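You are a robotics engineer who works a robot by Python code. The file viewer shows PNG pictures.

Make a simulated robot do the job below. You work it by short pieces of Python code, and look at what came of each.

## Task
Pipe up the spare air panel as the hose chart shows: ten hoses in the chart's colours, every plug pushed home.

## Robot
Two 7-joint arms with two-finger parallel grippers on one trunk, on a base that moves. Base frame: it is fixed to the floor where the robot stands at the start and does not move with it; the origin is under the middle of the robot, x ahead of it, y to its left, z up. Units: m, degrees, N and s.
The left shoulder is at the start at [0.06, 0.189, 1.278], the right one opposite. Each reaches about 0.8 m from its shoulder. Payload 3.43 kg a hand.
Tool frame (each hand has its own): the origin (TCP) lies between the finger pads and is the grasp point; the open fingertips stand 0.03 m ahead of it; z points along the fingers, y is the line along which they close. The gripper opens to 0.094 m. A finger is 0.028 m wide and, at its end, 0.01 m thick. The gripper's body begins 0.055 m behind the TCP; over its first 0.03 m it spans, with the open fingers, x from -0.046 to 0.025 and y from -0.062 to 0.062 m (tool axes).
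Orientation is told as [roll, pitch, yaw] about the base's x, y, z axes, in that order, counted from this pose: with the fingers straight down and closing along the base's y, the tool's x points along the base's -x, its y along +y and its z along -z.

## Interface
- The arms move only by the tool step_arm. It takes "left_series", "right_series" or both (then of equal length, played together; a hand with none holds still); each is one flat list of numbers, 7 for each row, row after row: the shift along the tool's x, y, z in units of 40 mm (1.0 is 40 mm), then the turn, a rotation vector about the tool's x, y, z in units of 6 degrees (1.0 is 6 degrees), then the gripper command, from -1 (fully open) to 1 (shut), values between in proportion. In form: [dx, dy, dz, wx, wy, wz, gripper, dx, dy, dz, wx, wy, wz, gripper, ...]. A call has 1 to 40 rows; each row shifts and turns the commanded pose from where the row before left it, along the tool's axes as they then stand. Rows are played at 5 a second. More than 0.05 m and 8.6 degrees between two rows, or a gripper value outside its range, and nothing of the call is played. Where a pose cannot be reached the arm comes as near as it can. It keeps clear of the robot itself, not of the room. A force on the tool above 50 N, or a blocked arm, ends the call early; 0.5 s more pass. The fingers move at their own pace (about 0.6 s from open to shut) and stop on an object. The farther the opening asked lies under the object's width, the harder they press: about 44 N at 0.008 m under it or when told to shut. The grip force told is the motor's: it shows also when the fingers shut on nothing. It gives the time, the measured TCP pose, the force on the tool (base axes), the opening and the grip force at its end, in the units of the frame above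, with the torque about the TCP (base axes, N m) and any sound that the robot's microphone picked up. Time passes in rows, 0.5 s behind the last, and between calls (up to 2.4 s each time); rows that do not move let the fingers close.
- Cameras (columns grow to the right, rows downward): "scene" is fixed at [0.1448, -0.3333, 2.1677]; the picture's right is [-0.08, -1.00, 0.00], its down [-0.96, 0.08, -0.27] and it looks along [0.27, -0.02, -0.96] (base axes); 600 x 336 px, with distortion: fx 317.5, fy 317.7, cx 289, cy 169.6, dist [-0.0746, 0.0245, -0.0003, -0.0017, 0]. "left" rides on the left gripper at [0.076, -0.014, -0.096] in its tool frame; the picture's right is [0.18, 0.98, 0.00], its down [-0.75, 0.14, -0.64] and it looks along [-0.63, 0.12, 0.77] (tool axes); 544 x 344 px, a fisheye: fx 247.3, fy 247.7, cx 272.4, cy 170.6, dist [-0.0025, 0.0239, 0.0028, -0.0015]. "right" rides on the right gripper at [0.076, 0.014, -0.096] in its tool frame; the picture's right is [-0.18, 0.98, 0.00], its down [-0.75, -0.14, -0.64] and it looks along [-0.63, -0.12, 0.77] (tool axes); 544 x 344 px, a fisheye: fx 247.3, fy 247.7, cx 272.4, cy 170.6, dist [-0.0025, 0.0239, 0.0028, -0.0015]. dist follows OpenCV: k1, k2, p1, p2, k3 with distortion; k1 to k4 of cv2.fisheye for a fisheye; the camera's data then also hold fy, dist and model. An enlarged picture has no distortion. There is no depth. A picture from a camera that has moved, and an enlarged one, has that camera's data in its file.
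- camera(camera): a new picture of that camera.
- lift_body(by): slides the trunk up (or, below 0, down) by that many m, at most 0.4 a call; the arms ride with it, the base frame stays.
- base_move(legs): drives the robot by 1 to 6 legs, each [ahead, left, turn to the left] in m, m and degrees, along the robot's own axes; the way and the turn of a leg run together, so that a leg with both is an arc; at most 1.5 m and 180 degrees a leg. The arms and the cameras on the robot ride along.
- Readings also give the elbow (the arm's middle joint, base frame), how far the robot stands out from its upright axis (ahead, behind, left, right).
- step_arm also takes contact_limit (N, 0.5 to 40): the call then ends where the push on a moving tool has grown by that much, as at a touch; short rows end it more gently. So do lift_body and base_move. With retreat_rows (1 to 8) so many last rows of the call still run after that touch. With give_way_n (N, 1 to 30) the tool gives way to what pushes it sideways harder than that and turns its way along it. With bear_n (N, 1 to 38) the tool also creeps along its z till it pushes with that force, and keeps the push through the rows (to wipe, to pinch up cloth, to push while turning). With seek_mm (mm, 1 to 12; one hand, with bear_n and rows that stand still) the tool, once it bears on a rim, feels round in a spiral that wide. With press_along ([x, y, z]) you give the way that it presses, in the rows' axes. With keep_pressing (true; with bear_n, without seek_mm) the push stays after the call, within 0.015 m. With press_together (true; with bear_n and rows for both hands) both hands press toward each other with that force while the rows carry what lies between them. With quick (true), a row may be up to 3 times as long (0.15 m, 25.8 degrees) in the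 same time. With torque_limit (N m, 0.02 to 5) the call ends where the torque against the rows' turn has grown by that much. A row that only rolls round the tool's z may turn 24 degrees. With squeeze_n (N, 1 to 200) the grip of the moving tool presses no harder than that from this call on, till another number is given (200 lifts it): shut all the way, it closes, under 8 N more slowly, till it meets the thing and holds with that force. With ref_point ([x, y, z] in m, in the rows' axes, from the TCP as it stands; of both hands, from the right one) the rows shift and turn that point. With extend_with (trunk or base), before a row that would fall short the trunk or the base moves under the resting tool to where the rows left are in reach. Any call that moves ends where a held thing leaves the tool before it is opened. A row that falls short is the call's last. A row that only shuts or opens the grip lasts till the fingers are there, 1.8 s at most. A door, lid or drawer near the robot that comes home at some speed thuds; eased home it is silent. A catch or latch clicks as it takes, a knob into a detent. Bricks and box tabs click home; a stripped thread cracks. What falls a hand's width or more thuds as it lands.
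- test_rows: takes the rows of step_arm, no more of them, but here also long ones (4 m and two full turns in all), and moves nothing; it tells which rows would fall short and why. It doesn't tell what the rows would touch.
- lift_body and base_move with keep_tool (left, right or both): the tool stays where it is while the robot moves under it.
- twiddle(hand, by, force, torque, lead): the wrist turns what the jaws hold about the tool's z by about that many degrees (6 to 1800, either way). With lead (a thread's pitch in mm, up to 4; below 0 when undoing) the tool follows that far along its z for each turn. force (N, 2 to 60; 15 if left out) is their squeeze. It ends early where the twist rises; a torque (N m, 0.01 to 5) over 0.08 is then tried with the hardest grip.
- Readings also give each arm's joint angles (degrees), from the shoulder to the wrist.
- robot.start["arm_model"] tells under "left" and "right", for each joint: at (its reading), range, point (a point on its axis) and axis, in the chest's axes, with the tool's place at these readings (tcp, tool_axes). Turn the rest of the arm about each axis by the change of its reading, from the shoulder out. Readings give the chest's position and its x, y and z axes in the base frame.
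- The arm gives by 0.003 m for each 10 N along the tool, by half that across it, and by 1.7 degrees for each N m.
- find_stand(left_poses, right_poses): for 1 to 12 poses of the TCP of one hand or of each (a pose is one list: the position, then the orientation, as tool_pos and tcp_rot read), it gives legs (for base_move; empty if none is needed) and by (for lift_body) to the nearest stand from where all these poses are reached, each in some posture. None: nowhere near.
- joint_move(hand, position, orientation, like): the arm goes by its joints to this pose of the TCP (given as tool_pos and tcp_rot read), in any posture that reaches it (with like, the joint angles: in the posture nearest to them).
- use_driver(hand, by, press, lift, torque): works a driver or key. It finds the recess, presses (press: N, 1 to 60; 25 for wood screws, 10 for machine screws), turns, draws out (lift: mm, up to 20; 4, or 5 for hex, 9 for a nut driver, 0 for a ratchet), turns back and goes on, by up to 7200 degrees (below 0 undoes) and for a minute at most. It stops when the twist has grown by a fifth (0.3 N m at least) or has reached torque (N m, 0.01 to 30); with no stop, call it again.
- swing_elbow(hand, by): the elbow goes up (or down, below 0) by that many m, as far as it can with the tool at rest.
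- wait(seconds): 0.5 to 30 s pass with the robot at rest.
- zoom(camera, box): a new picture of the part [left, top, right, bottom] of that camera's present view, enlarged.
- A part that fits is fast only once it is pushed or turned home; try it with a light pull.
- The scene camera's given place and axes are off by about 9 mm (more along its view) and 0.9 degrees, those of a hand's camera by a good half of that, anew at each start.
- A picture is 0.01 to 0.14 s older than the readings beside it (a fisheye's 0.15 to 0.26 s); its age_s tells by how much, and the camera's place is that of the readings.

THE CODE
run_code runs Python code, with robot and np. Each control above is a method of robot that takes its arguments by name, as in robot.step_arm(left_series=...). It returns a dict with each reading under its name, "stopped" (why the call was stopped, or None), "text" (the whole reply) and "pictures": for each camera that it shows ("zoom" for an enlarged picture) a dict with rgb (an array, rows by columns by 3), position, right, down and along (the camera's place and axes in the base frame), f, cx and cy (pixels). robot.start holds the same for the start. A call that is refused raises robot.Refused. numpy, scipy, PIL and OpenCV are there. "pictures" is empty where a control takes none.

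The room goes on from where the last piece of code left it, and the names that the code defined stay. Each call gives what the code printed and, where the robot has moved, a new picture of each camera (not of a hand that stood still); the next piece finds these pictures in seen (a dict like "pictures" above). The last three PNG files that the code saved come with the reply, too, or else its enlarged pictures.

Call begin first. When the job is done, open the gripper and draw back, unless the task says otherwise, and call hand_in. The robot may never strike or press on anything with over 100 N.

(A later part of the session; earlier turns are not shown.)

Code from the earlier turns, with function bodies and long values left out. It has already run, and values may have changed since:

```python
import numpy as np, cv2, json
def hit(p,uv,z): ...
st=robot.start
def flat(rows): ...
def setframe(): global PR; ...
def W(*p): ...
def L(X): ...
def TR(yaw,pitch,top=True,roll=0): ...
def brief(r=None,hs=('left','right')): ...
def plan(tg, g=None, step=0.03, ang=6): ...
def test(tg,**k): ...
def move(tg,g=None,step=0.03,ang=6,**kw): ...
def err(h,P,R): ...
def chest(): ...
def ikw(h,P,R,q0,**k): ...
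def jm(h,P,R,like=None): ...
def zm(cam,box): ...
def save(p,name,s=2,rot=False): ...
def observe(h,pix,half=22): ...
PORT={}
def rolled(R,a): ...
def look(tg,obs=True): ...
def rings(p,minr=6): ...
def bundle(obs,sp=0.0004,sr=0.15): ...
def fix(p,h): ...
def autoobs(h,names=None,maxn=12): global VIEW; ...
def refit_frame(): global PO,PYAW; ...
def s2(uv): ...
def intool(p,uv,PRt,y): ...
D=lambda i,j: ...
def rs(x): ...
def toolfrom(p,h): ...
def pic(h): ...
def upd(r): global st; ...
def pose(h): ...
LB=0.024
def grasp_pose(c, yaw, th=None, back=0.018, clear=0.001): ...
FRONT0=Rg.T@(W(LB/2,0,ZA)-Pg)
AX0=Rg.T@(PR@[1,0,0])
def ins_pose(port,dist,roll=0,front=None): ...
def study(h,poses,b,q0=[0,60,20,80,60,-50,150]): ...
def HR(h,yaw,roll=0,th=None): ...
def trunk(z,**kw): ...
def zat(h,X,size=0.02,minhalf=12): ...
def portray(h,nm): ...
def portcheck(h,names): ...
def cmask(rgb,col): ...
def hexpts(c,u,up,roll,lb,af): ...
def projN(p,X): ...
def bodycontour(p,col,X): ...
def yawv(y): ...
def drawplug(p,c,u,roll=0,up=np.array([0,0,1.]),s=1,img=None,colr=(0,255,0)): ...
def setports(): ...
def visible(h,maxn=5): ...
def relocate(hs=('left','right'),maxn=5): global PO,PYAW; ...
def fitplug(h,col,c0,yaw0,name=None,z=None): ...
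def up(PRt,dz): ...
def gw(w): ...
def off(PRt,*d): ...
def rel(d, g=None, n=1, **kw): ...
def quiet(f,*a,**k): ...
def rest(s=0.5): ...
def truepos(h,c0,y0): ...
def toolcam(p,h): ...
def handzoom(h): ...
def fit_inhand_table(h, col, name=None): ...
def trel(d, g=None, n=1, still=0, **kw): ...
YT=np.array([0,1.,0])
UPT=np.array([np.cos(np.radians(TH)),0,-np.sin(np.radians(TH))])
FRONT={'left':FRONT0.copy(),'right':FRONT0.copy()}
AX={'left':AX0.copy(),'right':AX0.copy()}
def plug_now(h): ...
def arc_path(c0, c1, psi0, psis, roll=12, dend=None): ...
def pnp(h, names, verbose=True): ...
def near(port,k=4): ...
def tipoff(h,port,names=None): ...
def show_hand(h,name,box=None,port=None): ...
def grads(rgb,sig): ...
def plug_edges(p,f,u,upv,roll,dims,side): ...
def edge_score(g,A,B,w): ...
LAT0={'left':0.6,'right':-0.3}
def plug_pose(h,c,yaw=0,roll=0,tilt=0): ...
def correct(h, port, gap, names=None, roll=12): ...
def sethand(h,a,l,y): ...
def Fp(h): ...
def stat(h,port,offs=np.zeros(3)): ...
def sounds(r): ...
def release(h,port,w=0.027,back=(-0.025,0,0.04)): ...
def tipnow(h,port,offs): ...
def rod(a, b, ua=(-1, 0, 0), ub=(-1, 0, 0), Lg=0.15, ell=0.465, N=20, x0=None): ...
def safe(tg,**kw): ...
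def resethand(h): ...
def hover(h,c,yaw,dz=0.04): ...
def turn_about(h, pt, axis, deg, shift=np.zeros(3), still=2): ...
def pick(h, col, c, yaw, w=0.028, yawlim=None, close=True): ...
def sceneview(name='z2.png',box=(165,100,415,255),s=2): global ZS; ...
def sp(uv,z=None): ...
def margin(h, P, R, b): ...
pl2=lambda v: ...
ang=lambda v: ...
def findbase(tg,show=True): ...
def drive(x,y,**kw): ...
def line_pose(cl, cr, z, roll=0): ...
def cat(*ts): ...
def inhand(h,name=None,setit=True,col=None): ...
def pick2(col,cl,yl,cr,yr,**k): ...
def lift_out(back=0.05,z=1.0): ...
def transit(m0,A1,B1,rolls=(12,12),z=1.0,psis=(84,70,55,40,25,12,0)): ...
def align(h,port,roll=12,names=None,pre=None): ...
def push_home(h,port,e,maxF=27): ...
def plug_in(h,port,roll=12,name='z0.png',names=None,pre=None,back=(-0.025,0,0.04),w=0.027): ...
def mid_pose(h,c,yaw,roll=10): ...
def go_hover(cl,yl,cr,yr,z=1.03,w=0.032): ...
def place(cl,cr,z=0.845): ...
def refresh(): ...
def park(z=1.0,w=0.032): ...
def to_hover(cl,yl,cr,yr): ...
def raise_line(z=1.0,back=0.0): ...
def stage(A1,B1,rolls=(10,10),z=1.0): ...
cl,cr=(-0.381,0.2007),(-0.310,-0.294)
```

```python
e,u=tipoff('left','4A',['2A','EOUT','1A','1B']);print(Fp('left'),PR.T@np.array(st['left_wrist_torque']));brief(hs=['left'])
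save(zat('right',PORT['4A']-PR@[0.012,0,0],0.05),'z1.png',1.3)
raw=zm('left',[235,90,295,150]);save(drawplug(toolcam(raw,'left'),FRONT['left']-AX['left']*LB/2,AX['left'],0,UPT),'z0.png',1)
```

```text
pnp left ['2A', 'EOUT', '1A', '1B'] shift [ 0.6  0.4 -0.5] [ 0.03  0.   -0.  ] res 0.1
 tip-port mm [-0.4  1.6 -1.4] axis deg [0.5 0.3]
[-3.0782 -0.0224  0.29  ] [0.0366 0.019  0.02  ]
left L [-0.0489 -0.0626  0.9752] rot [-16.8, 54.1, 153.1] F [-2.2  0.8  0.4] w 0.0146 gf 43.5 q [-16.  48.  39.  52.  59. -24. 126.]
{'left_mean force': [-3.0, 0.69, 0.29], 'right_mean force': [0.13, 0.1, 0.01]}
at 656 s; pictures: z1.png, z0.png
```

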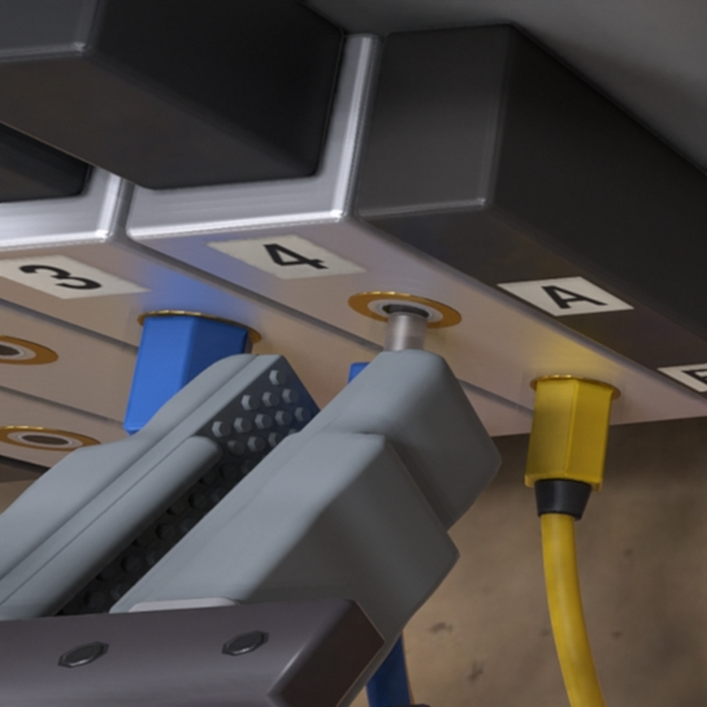

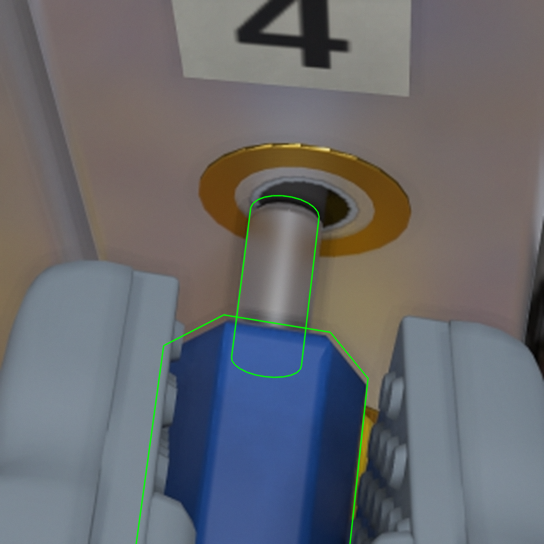

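```python
def finish(h,port,e,names,name,back,w,im=None):
    for k in range(4):
        if push_home(h,port,e): break
        e,u=tipoff(h,port,names)
        if e[0]>0.0015 or k==3:
            save(zm(h,[218,70,326,178] if h=='right' else [210,67,318,175]),name,1);raise RuntimeError('push')
        rel({h:(-0.004+Fp(h)[0]*0.0004,-e[1],-e[2])},n=2);rest();e,u=tipoff(h,port,names)
    release(h,port,w,back);p=zat(h,PORT[port]-PR@[0.012,0,0],0.045);q=cv2.resize(p['rgb'],(400,400),interpolation=cv2.INTER_AREA)
    save(q if im is None else np.hstack([im,q]),name,0.8)
def plug_in(h,port,roll=12,name='z0.png',names=None,pre=None,back=(-0.025,0,0.04),w=0.027):
    e,im,n_=align(h,port,roll,names,pre)
    if n_<1 or np.hypot(e[1],e[2])>0.0015: save(im,name,1);raise RuntimeError('align')
    finish(h,port,e,names,name,back,w,im)
nm=['2A','EOUT','1A','1B']
rel({'left':(-0.005,-0.0015,0.0016)},n=2);rest();e,u=tipoff('left','4A',nm)
finish('left','4A',e,nm,'z0.png',(-0.02,0,0.05),0.027)
safe({'left':[off(pose('left'),-0.01,0.02,0.03),off(pose('left'),-0.03,0.12,0.07)]})
plug_in('right','EOUT',10,'z1.png',names=['EOUT','DOWN','2A','1A'],pre=[plug_pose('right',[-0.05,-0.195,1.03],0,10)])
sceneview()
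```

```text
pnp left ['2A', 'EOUT', '1A', '1B'] shift [ 0.3  0.3 -0.4] [-0.03  0.01  0.05] res 0.2
 tip-port mm [-5.2 -0.2  0.4] axis deg [0.4 0.3]
enter 6.8 [-4, 2, 2]; push  6.9 [-7, 1, 2]; push  11.1 [-9, 1, 2]; push snap 12.9 [-15, 1, 2]; pull  13.4 [5, 0, -1]
4A HOME
released 4A 0.0275 [-0.1 -0.1  0. ]
right in hand: ahead 0.1 yaw -0.0 roll -1 rms 0.5
 pnp right ['EOUT', '2A'] shift [ 0.5 -0.3  0.2] [ 0.01 -0.02 -0.06] res 0.1
 tip-port [-9.   0.1  0.8] axis [0.  0.2]
enter 5.0 [-3, 0, 0]; push  7.3 [-8, 0, -1]; push  11.6 [-10, 0, -1]; push snap 13.2 [-15, -2, 0]; pull  12.6 [4, 0, -2]
EOUT HOME
released EOUT 0.0274 [0.4 0.3 0.3]
at 696 s; pictures: scene, right, left, z0.png, z1.png, z2.png
```

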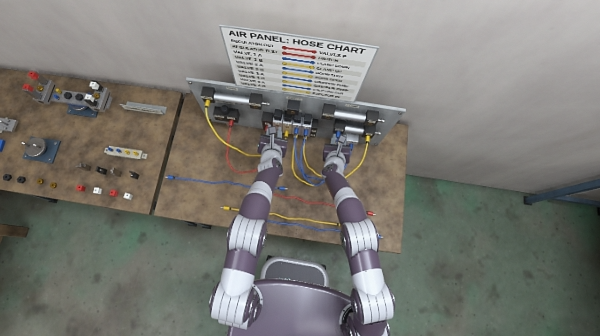

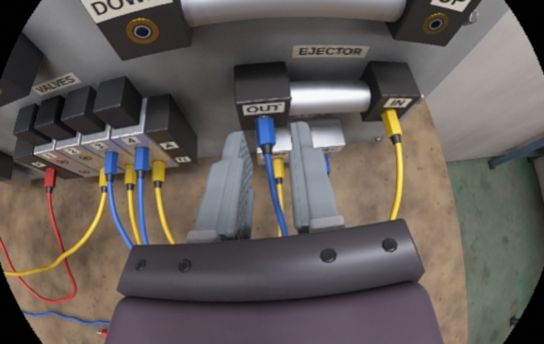

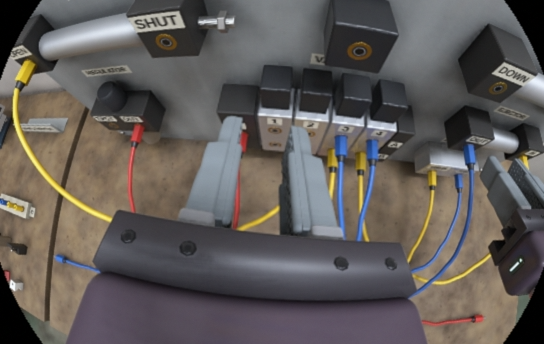

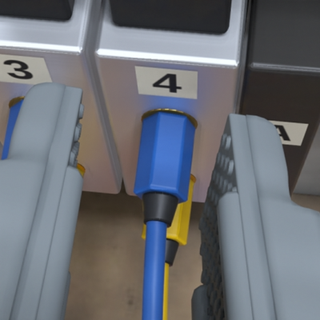

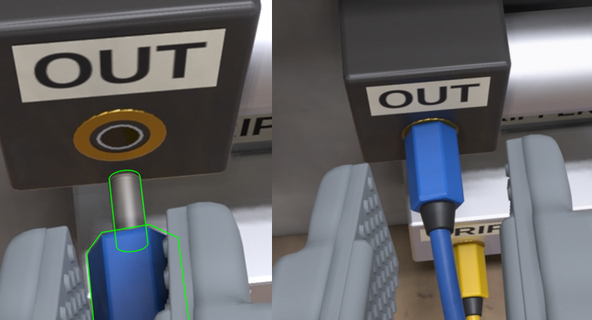

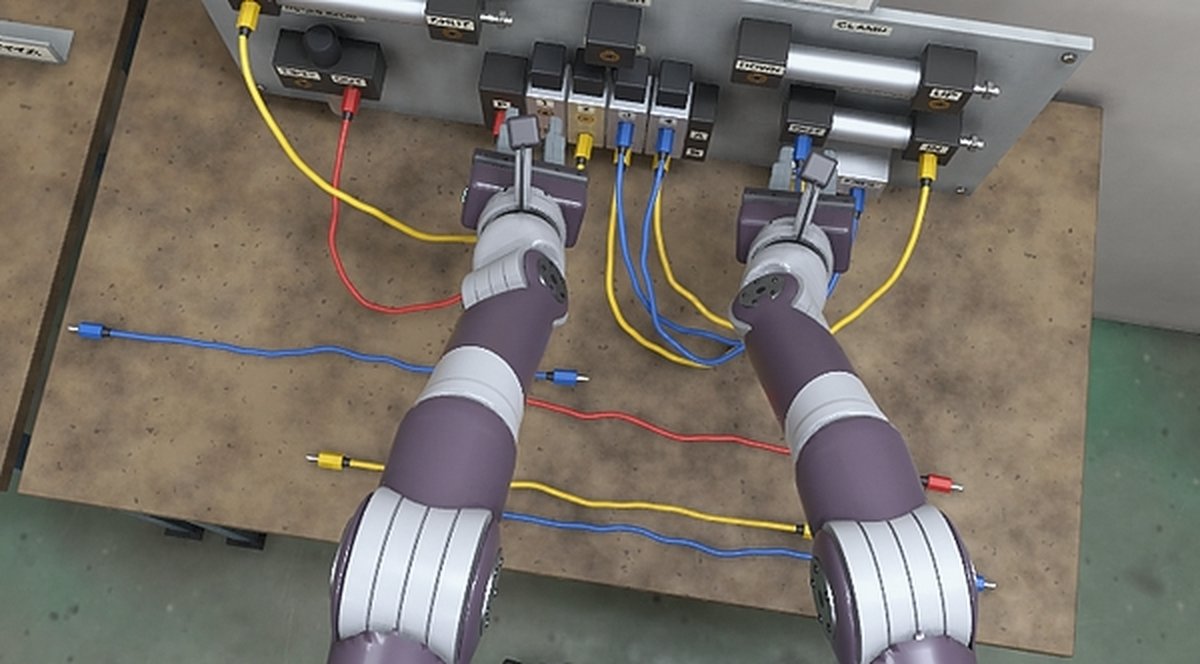

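```python
park(1.02);drive(-0.79,-0.02)
cl,cr=(-0.352,0.229),(-0.347,-0.27)
to_hover(cl,90,cr,-90)
pick2('Y',cl,90,cr,-90);brief()
```

```text
[[32, 23, 31], [45, 29, 31]]
chest [-0.7915 -0.0249  1.1975] -15.0
[[24, 21], [25, 19]]
left plug [-0.3486  0.2302] yaw 91.1 rms mm 0.12
left touch dz mm -0.2 F 0.4 True
left ahead -2.0 lat 0.1 yaw -0.2 rms px 1.0
left ahead 0.1 lat -0.1 yaw -0.0 rms px 0.9
left in hand: ahead 0.3 yaw 2.3 roll -1 rms 0.7
left width 0.0145
right plug [-0.3466 -0.2687] yaw -90.1 rms mm 0.1
right touch dz mm 3.6 F 0.2 True
Traceback (most recent call last):
  File "code67", line 5, in <module>
    pick2('Y',cl,90,cr,-90);brief()
    ~~~~~^^^^^^^^^^^^^^^^^^
  File "code49", line 26, in pick2
    a=pick('left',col,cl,yl,**k);b=pick('right',col,cr,yr,**k);save(np.hstack([a,b]),'z0.png',1)
                                   ~~~~^^^^^^^^^^^^^^^^^^^^^^^
  File "code42", line 26, in pick
    if not r['stopped'] or z>0.002: raise RuntimeError('touch')
                                    ^^^^^^^^^^^^^^^^^^^^^^^^^^^
RuntimeError: touch
at 717 s; pictures: scene, right, left, 1825_zoom.png, 1828_zoom.png, 1831_zoom.png
```

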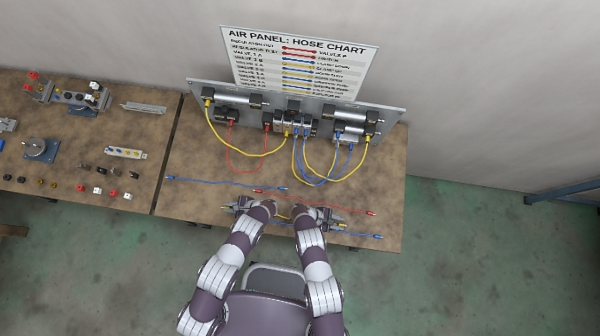

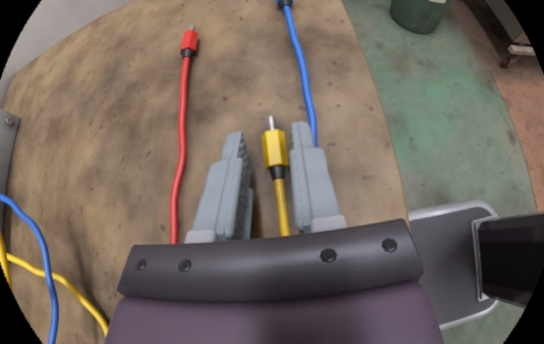

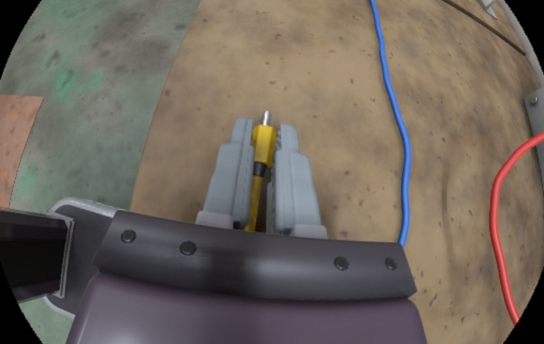

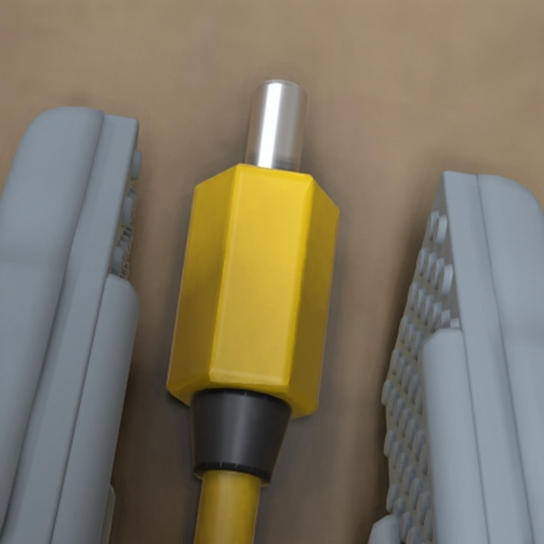

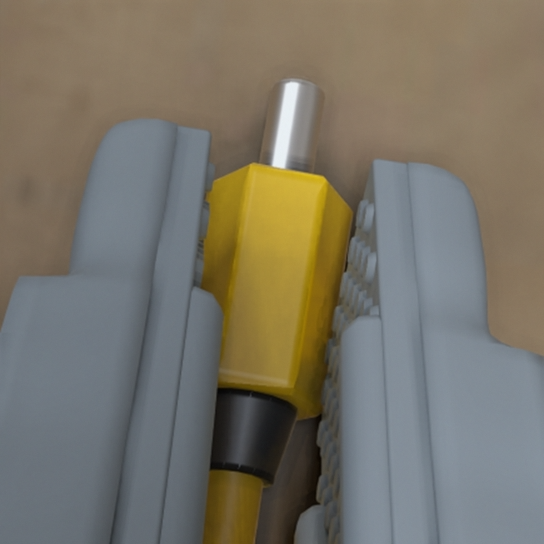

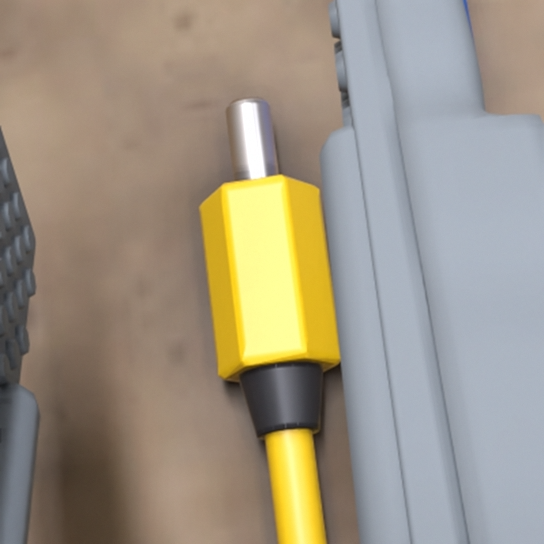

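```python
def pick_low(h,col,g_,yawfix=True):
    r=quiet(rel,{h:(0,0,-0.014)},n=14,contact_limit=3)
    rest();z=0.5*(pose(h)[0][2]+st[h+'_tool_pos'][2])-g_[0][2];Fz=Fp(h)[2];print(h,'touch dz mm',round(z*1000,1),'F',round(Fz,1),bool(r['stopped']))
    if not r['stopped'] or z>0.0015: raise RuntimeError('touch')
    trel({h:UPT*(0.0009+max(Fz,0)*0.0003)},still=2)
    trel({h:(0,0,0)},g={h:gw(0.027)},still=2)
    for it in range(3):
        x=fit_inhand_table(h,col);dy=np.degrees(x[2]*10)
        if abs(x[0]-0.0002)<0.0007 and abs(x[1]-LAT0[h]/1000)<0.0013 and abs(dy)<1.3: break
        if abs(x[0])>0.008 or abs(x[1])>0.008 or abs(dy)>8: raise RuntimeError('offset')
        turn_about(h,FRONT0-AX0*LB/2,np.cross(AX0,YT),dy,AX0*(x[0]-0.0002)+YT*(x[1]-LAT0[h]/1000))
    trel({h:(0,0,0)},g={h:gw(0.019)},still=2);trel({h:(0,0,0)},g={h:1},still=3)
    x,im=inhand(h);print(h,'width',st[h+'_width']);return im
g_=grasp_pose((-0.3466,-0.2687),-90);print(err('right',*g_))
rel({'right':(0,0,0.003)});rest();x=fit_inhand_table('right','Y')
trel({'right':YT*(x[1]+0.0003-0.0018)},g={'right':gw(0.0215)},still=3)
ia=pick_low('right','Y',g_);save(np.hstack([inhand('left')[1],ia]),'z0.png',0.8);brief()
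```

```text
(array([0. , 0.9, 4.1]), array([ 0.36,  0.08, -0.21]))
right ahead -1.8 lat 2.2 yaw 1.5 rms px 4.1
right touch dz mm -0.1 F -0.0 True
right ahead 0.6 lat 1.4 yaw 0.2 rms px 1.4
right ahead -0.7 lat -0.1 yaw -0.7 rms px 1.0
right ahead 0.2 lat -0.4 yaw -0.1 rms px 0.9
right in hand: ahead 0.4 yaw -0.0 roll 0 rms 0.5
right width 0.0144
left in hand: ahead 0.3 yaw 1.9 roll -0 rms 0.7
left L [-0.3488  0.2055  0.8306] rot [-0.3, 54.8, -102.6] F [ 0.  -0.1  0.3] w 0.0145 gf 43.6 q [-17.  61.  46.  54. 120. -63. 160.]
right L [-0.3471 -0.2471  0.8301] rot [-0.1, 54.7, 76.6] F [ 0.1  0.  -0.1] w 0.0144 gf 44.3 q [-21.  63.  43.  53. 120. -63. 159.]
{'left_mean force': [0.23, 0.17, 0.27], 'right_mean force': [-0.05, -0.07, 0.02], "right joints allow a turn about the tool's z of": [20.0, -330.0]}
at 728 s; pictures: scene, right, z0.png
```

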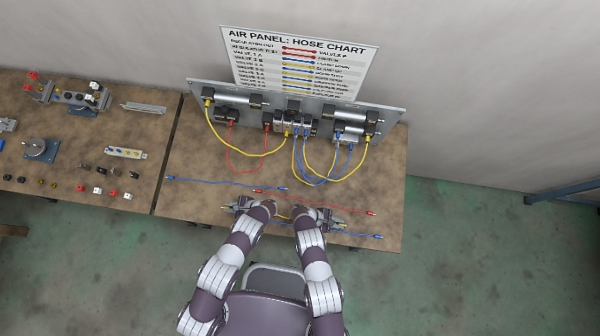

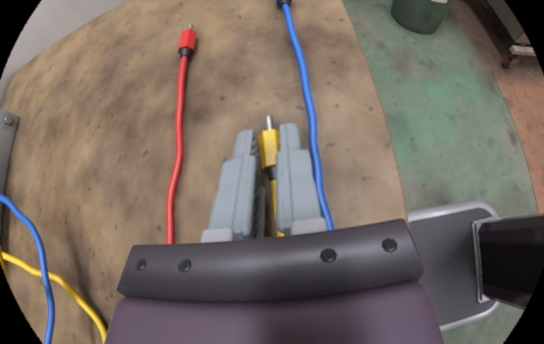

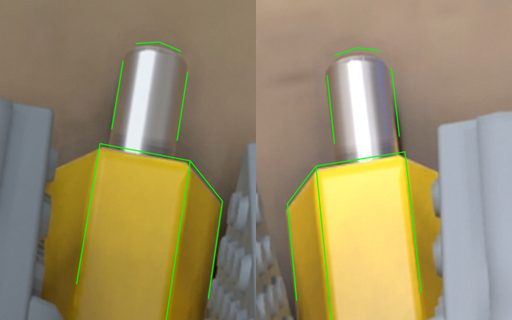

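```python
raise_line(1.04);drive(-0.74,-0.11)
stage([-0.06,0.055,1.02],[-0.05,-0.275,1.10],z=1.04)
plug_in('left','1B',10,'z0.png',names=['1B','1A','2A'],pre=[plug_pose('left',[-0.032,0.058,0.97],0,10)],back=(-0.02,-0.002,0.06),w=0.025)
print(Fp('right'));safe({'left':[off(pose('left'),-0.02,0.0,0.04)]})
plug_in('right','UP',10,'z1.png',names=['UP','DOWN','2A','1A'])
sceneview()
```

```text
chest [-0.7383 -0.1065  1.1995] -14.6
[[30, 35, 37, 37, 36, 35, 32], [30, 35, 33, 32, 33, 35, 36]]
left in hand: ahead 0.4 yaw 0.8 roll 1 rms 1.0
right in hand: ahead 0.4 yaw 0.8 roll -1 rms 0.3
left in hand: ahead 0.4 yaw 0.7 roll 0 rms 0.6
 pnp left ['1B', '1A', '2A'] shift [ 0.3 -0.1  0.3] [ 0.02 -0.05 -0.01] res 0.3
 tip-port [-9.1  0.6 -0. ] axis [-0.2  0.1]
enter 5.7 [-3, 0, -2]; push  8.0 [-8, 0, 0]; push  8.9 [-13, -1, 1]; push snap 12.8 [-12, 0, 0]; pull  13.1 [4, 0, -5]
1B HOME
released 1B 0.0253 [-0.3 -0.2  0.2]
[ 0.0571  0.3219 -0.2   ]
right in hand: ahead 0.5 yaw 0.7 roll -2 rms 0.6
 pnp right ['UP', 'DOWN', '1A'] shift [ 0.8 -0.7  0.7] [-0.03  0.    0.06] res 0.2
 tip-port [-8.1  0.2 -0.3] axis [0.  0.2]
enter 3.7 [-5, 1, 2]; push  7.8 [-6, 1, 1]; push  8.5 [-13, 0, 3]; push snap 12.1 [-13, 0, 1]; pull  13.1 [3, -1, -1]; pull  13.6 [6, -1, -1]
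UP HOME
released UP 0.0276 [-0.1 -0.1  0.1]
at 788 s; pictures: scene, right, left, z0.png, z1.png, z2.png
```

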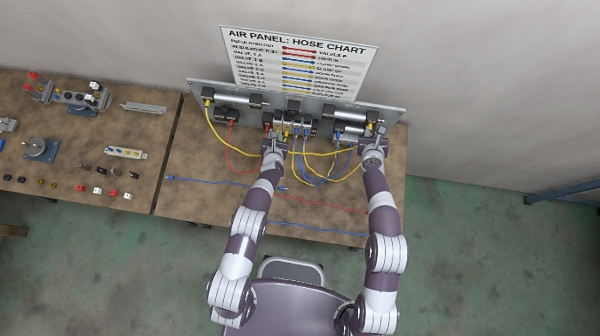

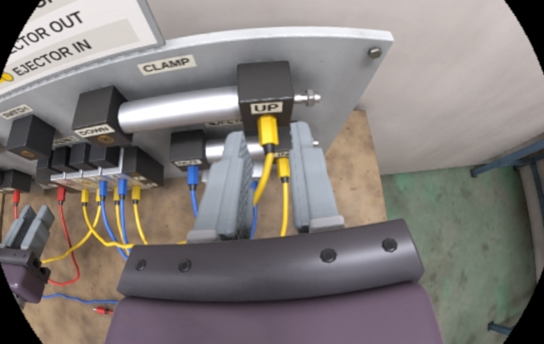

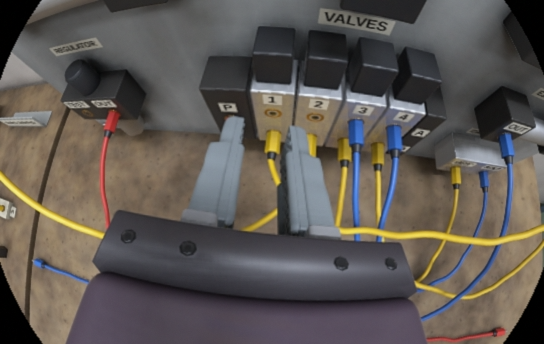

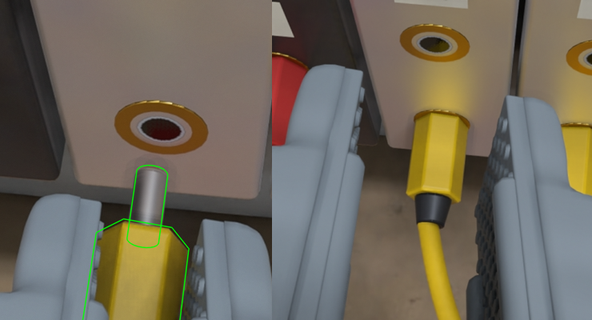

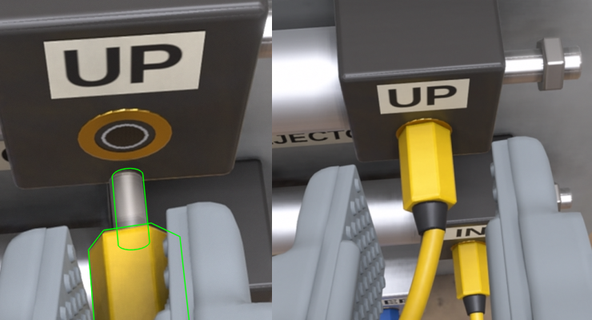

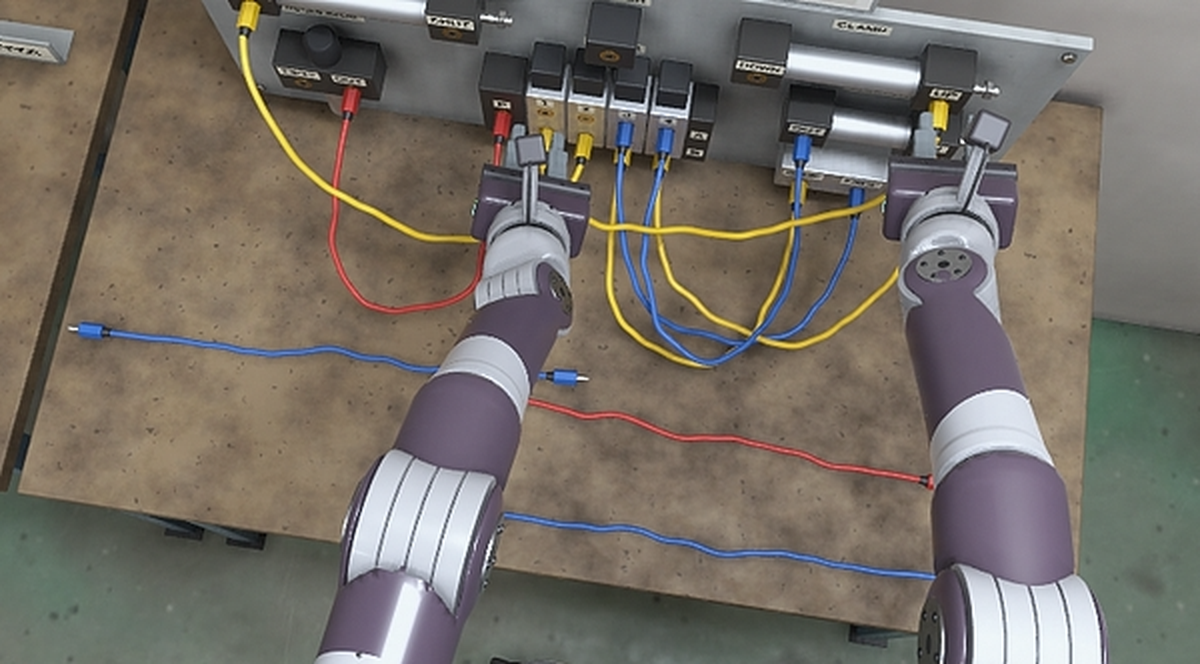

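```python
park(1.03);drive(-0.76,0.25)
cl,cr=(-0.2547,0.504),(-0.229,0.009)
to_hover(cl,91.5,cr,-87)
pick2('B',cl,91.5,cr,-87,w=0.026);brief()
```

```text
[[34, 27, 31], [35, 20, 30]]
chest [-0.76    0.2327  1.1993] -14.9
[[29, 26], [30, 28]]
left plug [-0.2546  0.5041] yaw 91.6 rms mm 0.11
left touch dz mm -0.3 F 0.6 True
left ahead -2.3 lat -0.1 yaw -2.7 rms px 11.4
left ahead 0.3 lat 1.8 yaw -0.4 rms px 9.1
left in hand: ahead 0.8 yaw 2.0 roll 3 rms 0.9
left width 0.0141
right plug [-0.2273  0.0044] yaw -86.1 rms mm 0.12
right touch dz mm -0.5 F 0.4 True
right ahead -2.6 lat 1.5 yaw 1.6 rms px 4.0
right ahead -0.0 lat 0.7 yaw -0.0 rms px 2.4
right in hand: ahead -0.4 yaw -1.0 roll -1 rms 0.7
right width 0.0145
left L [-0.2529  0.4801  0.8289] rot [0.0, 55.3, -99.2] F [-0.5  0.4  0.7] w 0.0142 gf 43.7 q [-12.  75.  33.  41. 123. -69. 148.]
right L [-0.2287  0.0273  0.8302] rot [0.4, 55.1, 79.1] F [-0.  -0.7  0.2] w 0.0145 gf 43.8 q [-19.  84.  18.  41. 124. -71. 143.]
{'left_mean force': [0.14, 0.0, 0.25], 'right_mean force': [0.12, 0.11, 0.06], "right joints allow a turn about the tool's z of": [30.0, -310.0]}
at 815 s; pictures: scene, right, left, z0.png
```

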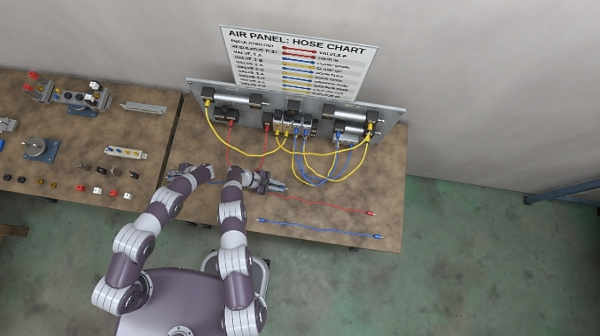

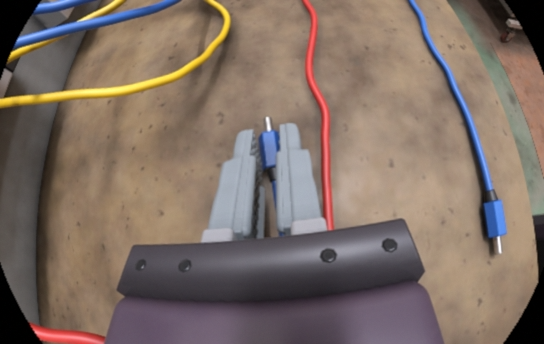

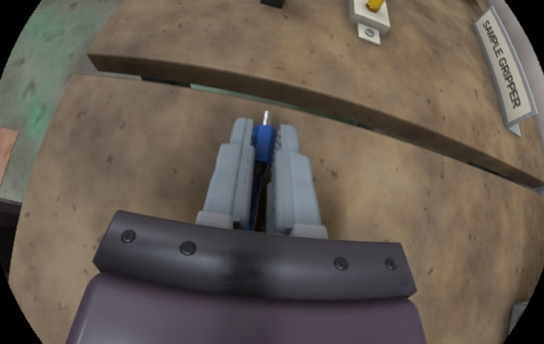

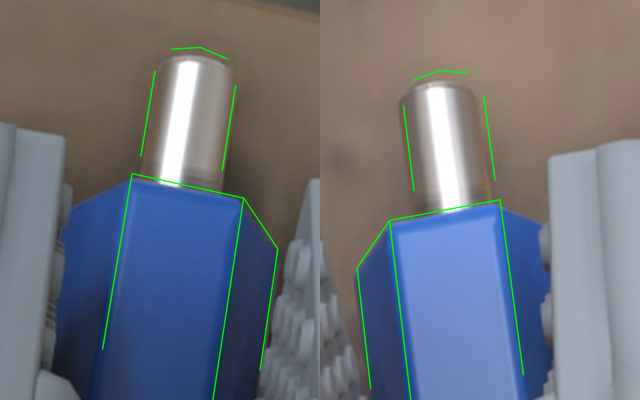

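```python
raise_line(1.08,0.04);drive(-0.74,0.10)
stage([-0.07,0.245,1.15],[-0.06,0.015,1.05],z=1.08)
plug_in('right','2A',10,'z0.png',names=['2A','1A','SW'],pre=[plug_pose('right',[-0.033,0.021,1.0],0,10)],back=(-0.02,0.002,0.05))
safe({'right':[off(pose('right'),-0.01,-0.02,0.04),off(pose('right'),-0.03,-0.12,0.09)]})
plug_in('left','SHUT',10,'z1.png',names=['SHUT','SW','1A','TEST'],pre=[plug_pose('left',[-0.05,0.15,1.13],0,10)])
sceneview()
```

```text
chest [-0.7397  0.109   1.1976] -14.7
[[36, 37, 34, 30, 29, 32, 35], [36, 40, 41, 39, 39, 41, 40]]
left in hand: ahead 0.9 yaw 1.0 roll 1 rms 0.7
right in hand: ahead -0.3 yaw 0.2 roll -3 rms 0.8
right in hand: ahead -0.4 yaw 2.9 roll -13 rms 2.3
 pnp right ['2A', '1A'] shift [0.7 0.  0.5] [-0.   -0.02 -0.  ] res 0.1
 tip-port [-7.8  0.1  0.5] axis [0.2 0.1]
STOPPED: stopped in row 5 (right hand): the force on the tool changed by as much as was asked; the commanded pose now lies on the row's line, as far along as the tool got
enter -0.3 [-3, 0, 1]
NOT ENTERED
 pnp right ['1A'] shift [0.4 0.3 0.3] [ 0.   -0.01 -0.  ] res 0.1
 tip-port mm [-0.5 -0.6 -1.9] axis deg [-0.  -0.4]
 pnp right ['2A', '1A'] shift [-0.6 -0.3  0.1] [ 0.01 -0.   -0.02] res 0.2
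 tip-port mm [-5.3 -0.9  0.9] axis deg [ 0.  -0.3]
enter 2.1 [-3, -2, 2]; push  6.0 [-5, -1, 2]; push  7.0 [-13, -1, 5]; push snap 12.2 [-11, 0, 1]; seat 11.4 [-19, 0, 3]; pull  11.4 [-1, -1, 0]; pull  11.3 [8, 0, -1]
2A HOME
released 2A 0.0276 [ 0.3  0.1 -0. ]
left in hand: ahead 0.8 yaw 0.5 roll 1 rms 0.7
 pnp left ['SHUT', 'SW', 'TEST'] shift [ 0.6  0.7 -0.7] [-0.06  0.01  0.01] res 0.2
 tip-port [-9.3  0.6 -0.3] axis [ 0.  -0.1]
enter 6.1 [-3, -2, -2]; push  7.5 [-9, 0, 0]; push snap 11.4 [-10, 2, 0]; seat 13.0 [-13, 0, -1]; pull  15.1 [4, 0, -2]
SHUT HOME
released SHUT 0.0274 [ 0.2  0.1 -0.5]
at 878 s; pictures: scene, right, left, z0.png, z1.png, z2.png
```

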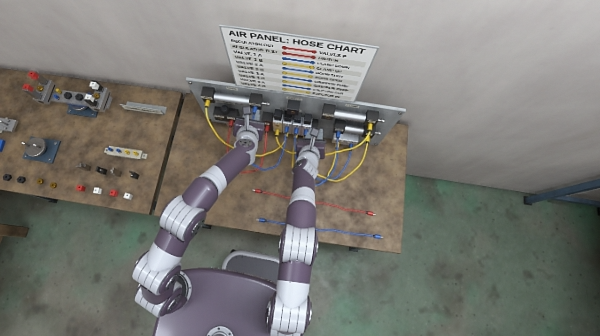

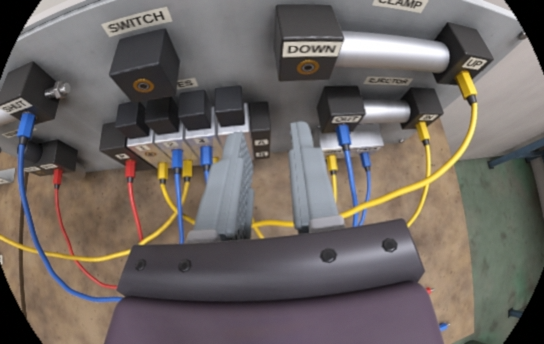

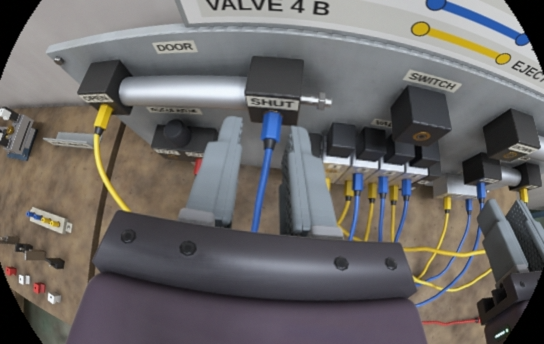

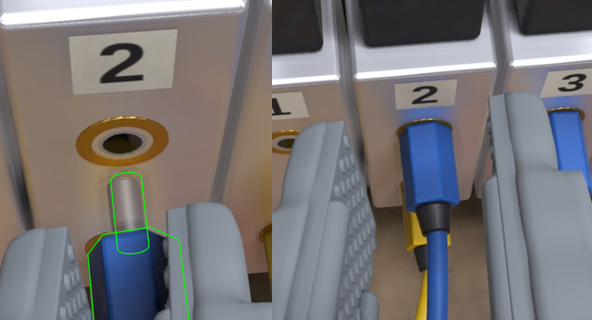

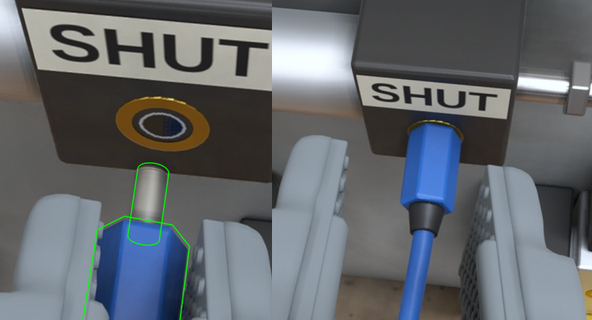

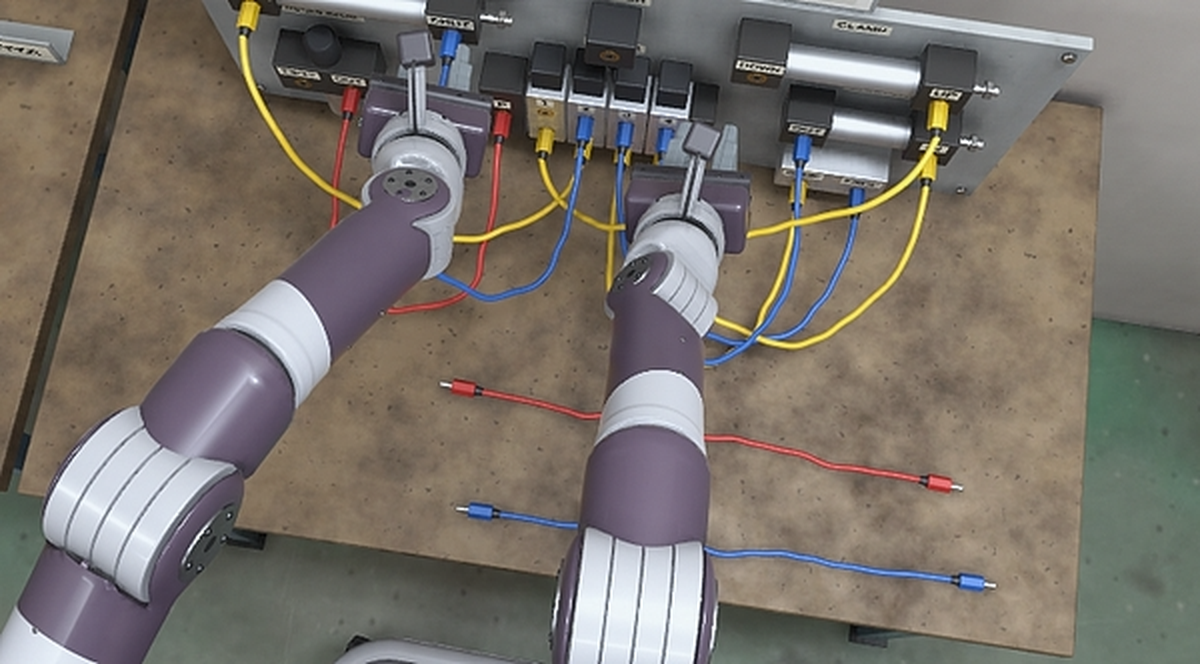

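```python
park(1.07);drive(-0.80,-0.19)
cl,cr=(-0.377,0.069),(-0.373,-0.429)
to_hover(cl,90,cr,-90)
pick2('B',cl,90,cr,-90,w=0.029);brief()
```

```text
[[36, 22, 29], [32, 22, 29]]
chest [-0.8002 -0.1767  1.1992] -15.1
[[21, 18], [22, 19]]
left plug [-0.3779  0.0703] yaw 90.4 rms mm 0.1
left touch dz mm 0.1 F -0.3 True
left ahead 0.4 lat -0.8 yaw -0.2 rms px 1.2
left ahead -1.0 lat -0.6 yaw -0.4 rms px 1.6
left ahead 0.5 lat 1.7 yaw -0.1 rms px 1.5
left in hand: ahead 0.8 yaw -0.6 roll 1 rms 0.6
left width 0.0141
right plug [-0.3737 -0.4292] yaw -89.1 rms mm 0.1
right touch dz mm -0.4 F -0.0 True
right ahead -0.4 lat -2.6 yaw 0.3 rms px 1.8
right ahead 0.5 lat 0.4 yaw 0.5 rms px 1.9
right in hand: ahead 0.6 yaw 0.4 roll -0 rms 0.6
right width 0.0145
left L [-0.379   0.0472  0.8305] rot [0.0, 55.1, -102.3] F [ 1.3 -0.4 -0.1] w 0.0141 gf 44.0 q [-19.  59.  47.  58. 120. -62. 164.]
right L [-0.373  -0.4056  0.8306] rot [-0.2, 55.2, 77.3] F [-0.7  0.8  0.6] w 0.0145 gf 44.5 q [-21.  62.  43.  60. 118. -62. 163.]
{'left_mean force': [0.17, -0.4, 0.02], 'right_mean force': [-0.04, 0.17, -0.11], "right joints allow a turn about the tool's z of": [10.0, -340.0]}
at 906 s; pictures: scene, right, left, z0.png
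```

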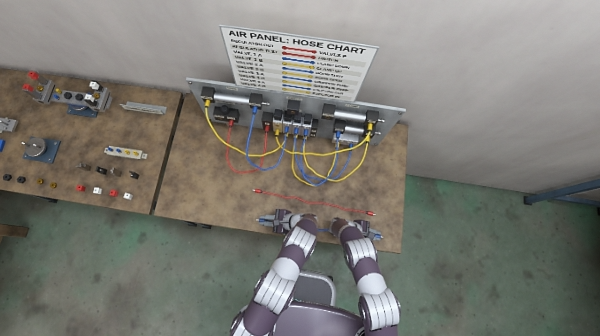

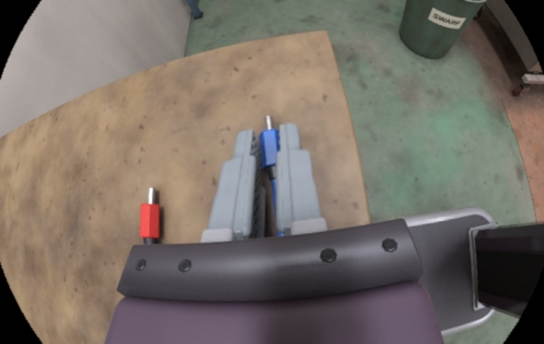

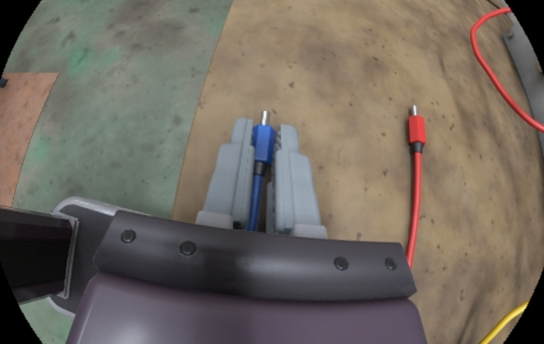

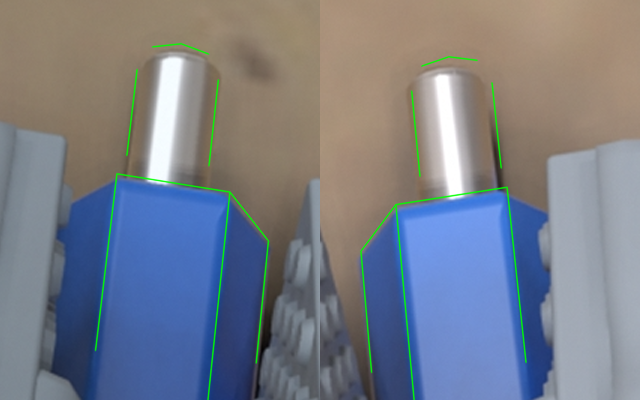

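```python
raise_line(1.12);drive(-0.74,-0.06)
stage([-0.065,0.055,1.08],[-0.07,-0.20,1.15],z=1.12)
plug_in('left','1A',10,'z0.png',names=['1A','SW','TEST','DOWN'],pre=[plug_pose('left',[-0.036,0.058,1.01],0,10)],back=(-0.02,-0.002,0.06),w=0.025)
safe({'left':[off(pose('left'),-0.015,0,0.06),off(pose('left'),-0.03,0.0,0.15),off(pose('left'),-0.05,0.08,0.16)]},contact_limit=6)
plug_in('right','DOWN',10,'z1.png',names=['DOWN','SW','TEST'],pre=[plug_pose('right',[-0.05,-0.135,1.13],0,10)])
sceneview()
```

```text
chest [-0.7389 -0.065   1.1997] -14.6
[[27, 28, 30, 29, 31, 35, 37], [27, 27, 26, 24, 25, 29, 35]]
left in hand: ahead 0.6 yaw -0.1 roll -26 rms 2.0
right in hand: ahead 0.6 yaw -5.2 roll 13 rms 1.9
left in hand: ahead 0.6 yaw 0.8 roll -2 rms 2.7
 pnp left ['1A', 'TEST'] shift [ 0.5 -0.6 -0. ] [-0.06  0.01  0.02] res 0.1
 tip-port [-8.2 -0.2  0. ] axis [-0.4  0.1]
enter 4.4 [-4, -2, 3]; push  6.8 [-7, -2, 2]; push  8.0 [-11, -2, 1]; push snap 13.2 [-10, 0, 1]; seat 13.4 [-16, -2, 2]; pull  12.5 [0, -2, -2]; pull  12.8 [6, -2, -4]
1A HOME
released 1A 0.0244 [-0.   0.1  0.2]
right in hand: ahead 0.7 yaw 0.8 roll -0 rms 0.5
 pnp right ['DOWN', 'SW', 'TEST'] shift [-0.8 -1.   1.7] [0.04 0.02 0.01] res 0.3
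 tip-port [-9.   0.7  0.4] axis [ 0.1 -0.3]
STOPPED: stopped in row 6 (right hand): the force on the tool changed by as much as was asked; the commanded pose now lies on the row's line, as far along as the tool got
enter -2.5 [-4, 0, 0]
NOT ENTERED
 pnp right ['SW'] shift [ 0.8 -0.2  0.2] [ 0.   -0.01 -0.04] res 0.1
 tip-port mm [-0.9 -1.3 -1.1] axis deg [-0.  -0.6]
 pnp right ['SW', 'TEST'] shift [ 1.  -1.5 -0.1] [-0.01  0.02 -0.01] res 0.2
 tip-port mm [-4.1 -0.9  0.8] axis deg [-0.1 -0.5]
STOPPED: stopped in row 6 (right hand): the force on the tool changed by as much as was asked; the commanded pose now lies on the row's line, as far along as the tool got
enter -0.0 [-2, 0, 1]
NOT ENTERED
 pnp right ['SW', 'TEST'] shift [ 1.2 -0.2  0.4] [0.   0.03 0.03] res 0.2
 tip-port mm [ 0.2  0.1 -0.4] axis deg [ 0.1 -0.4]
 pnp right ['SW', 'TEST'] shift [0.7 0.  0.1] [-0.04 -0.02 -0.07] res 0.2
 tip-port mm [-3.6 -0.4 -0.5] axis deg [-0.  -0.6]
enter 5.0 [-3, 0, 1]; push  6.5 [-8, 0, 2]; push  8.7 [-12, -1, 1]; push snap 12.4 [-13, 1, 0]; pull  12.4 [5, 1, 1]
DOWN HOME
released DOWN 0.0273 [-0.1 -0.1  0.1]
at 985 s; pictures: scene, right, left, z0.png, z1.png, z2.png
```

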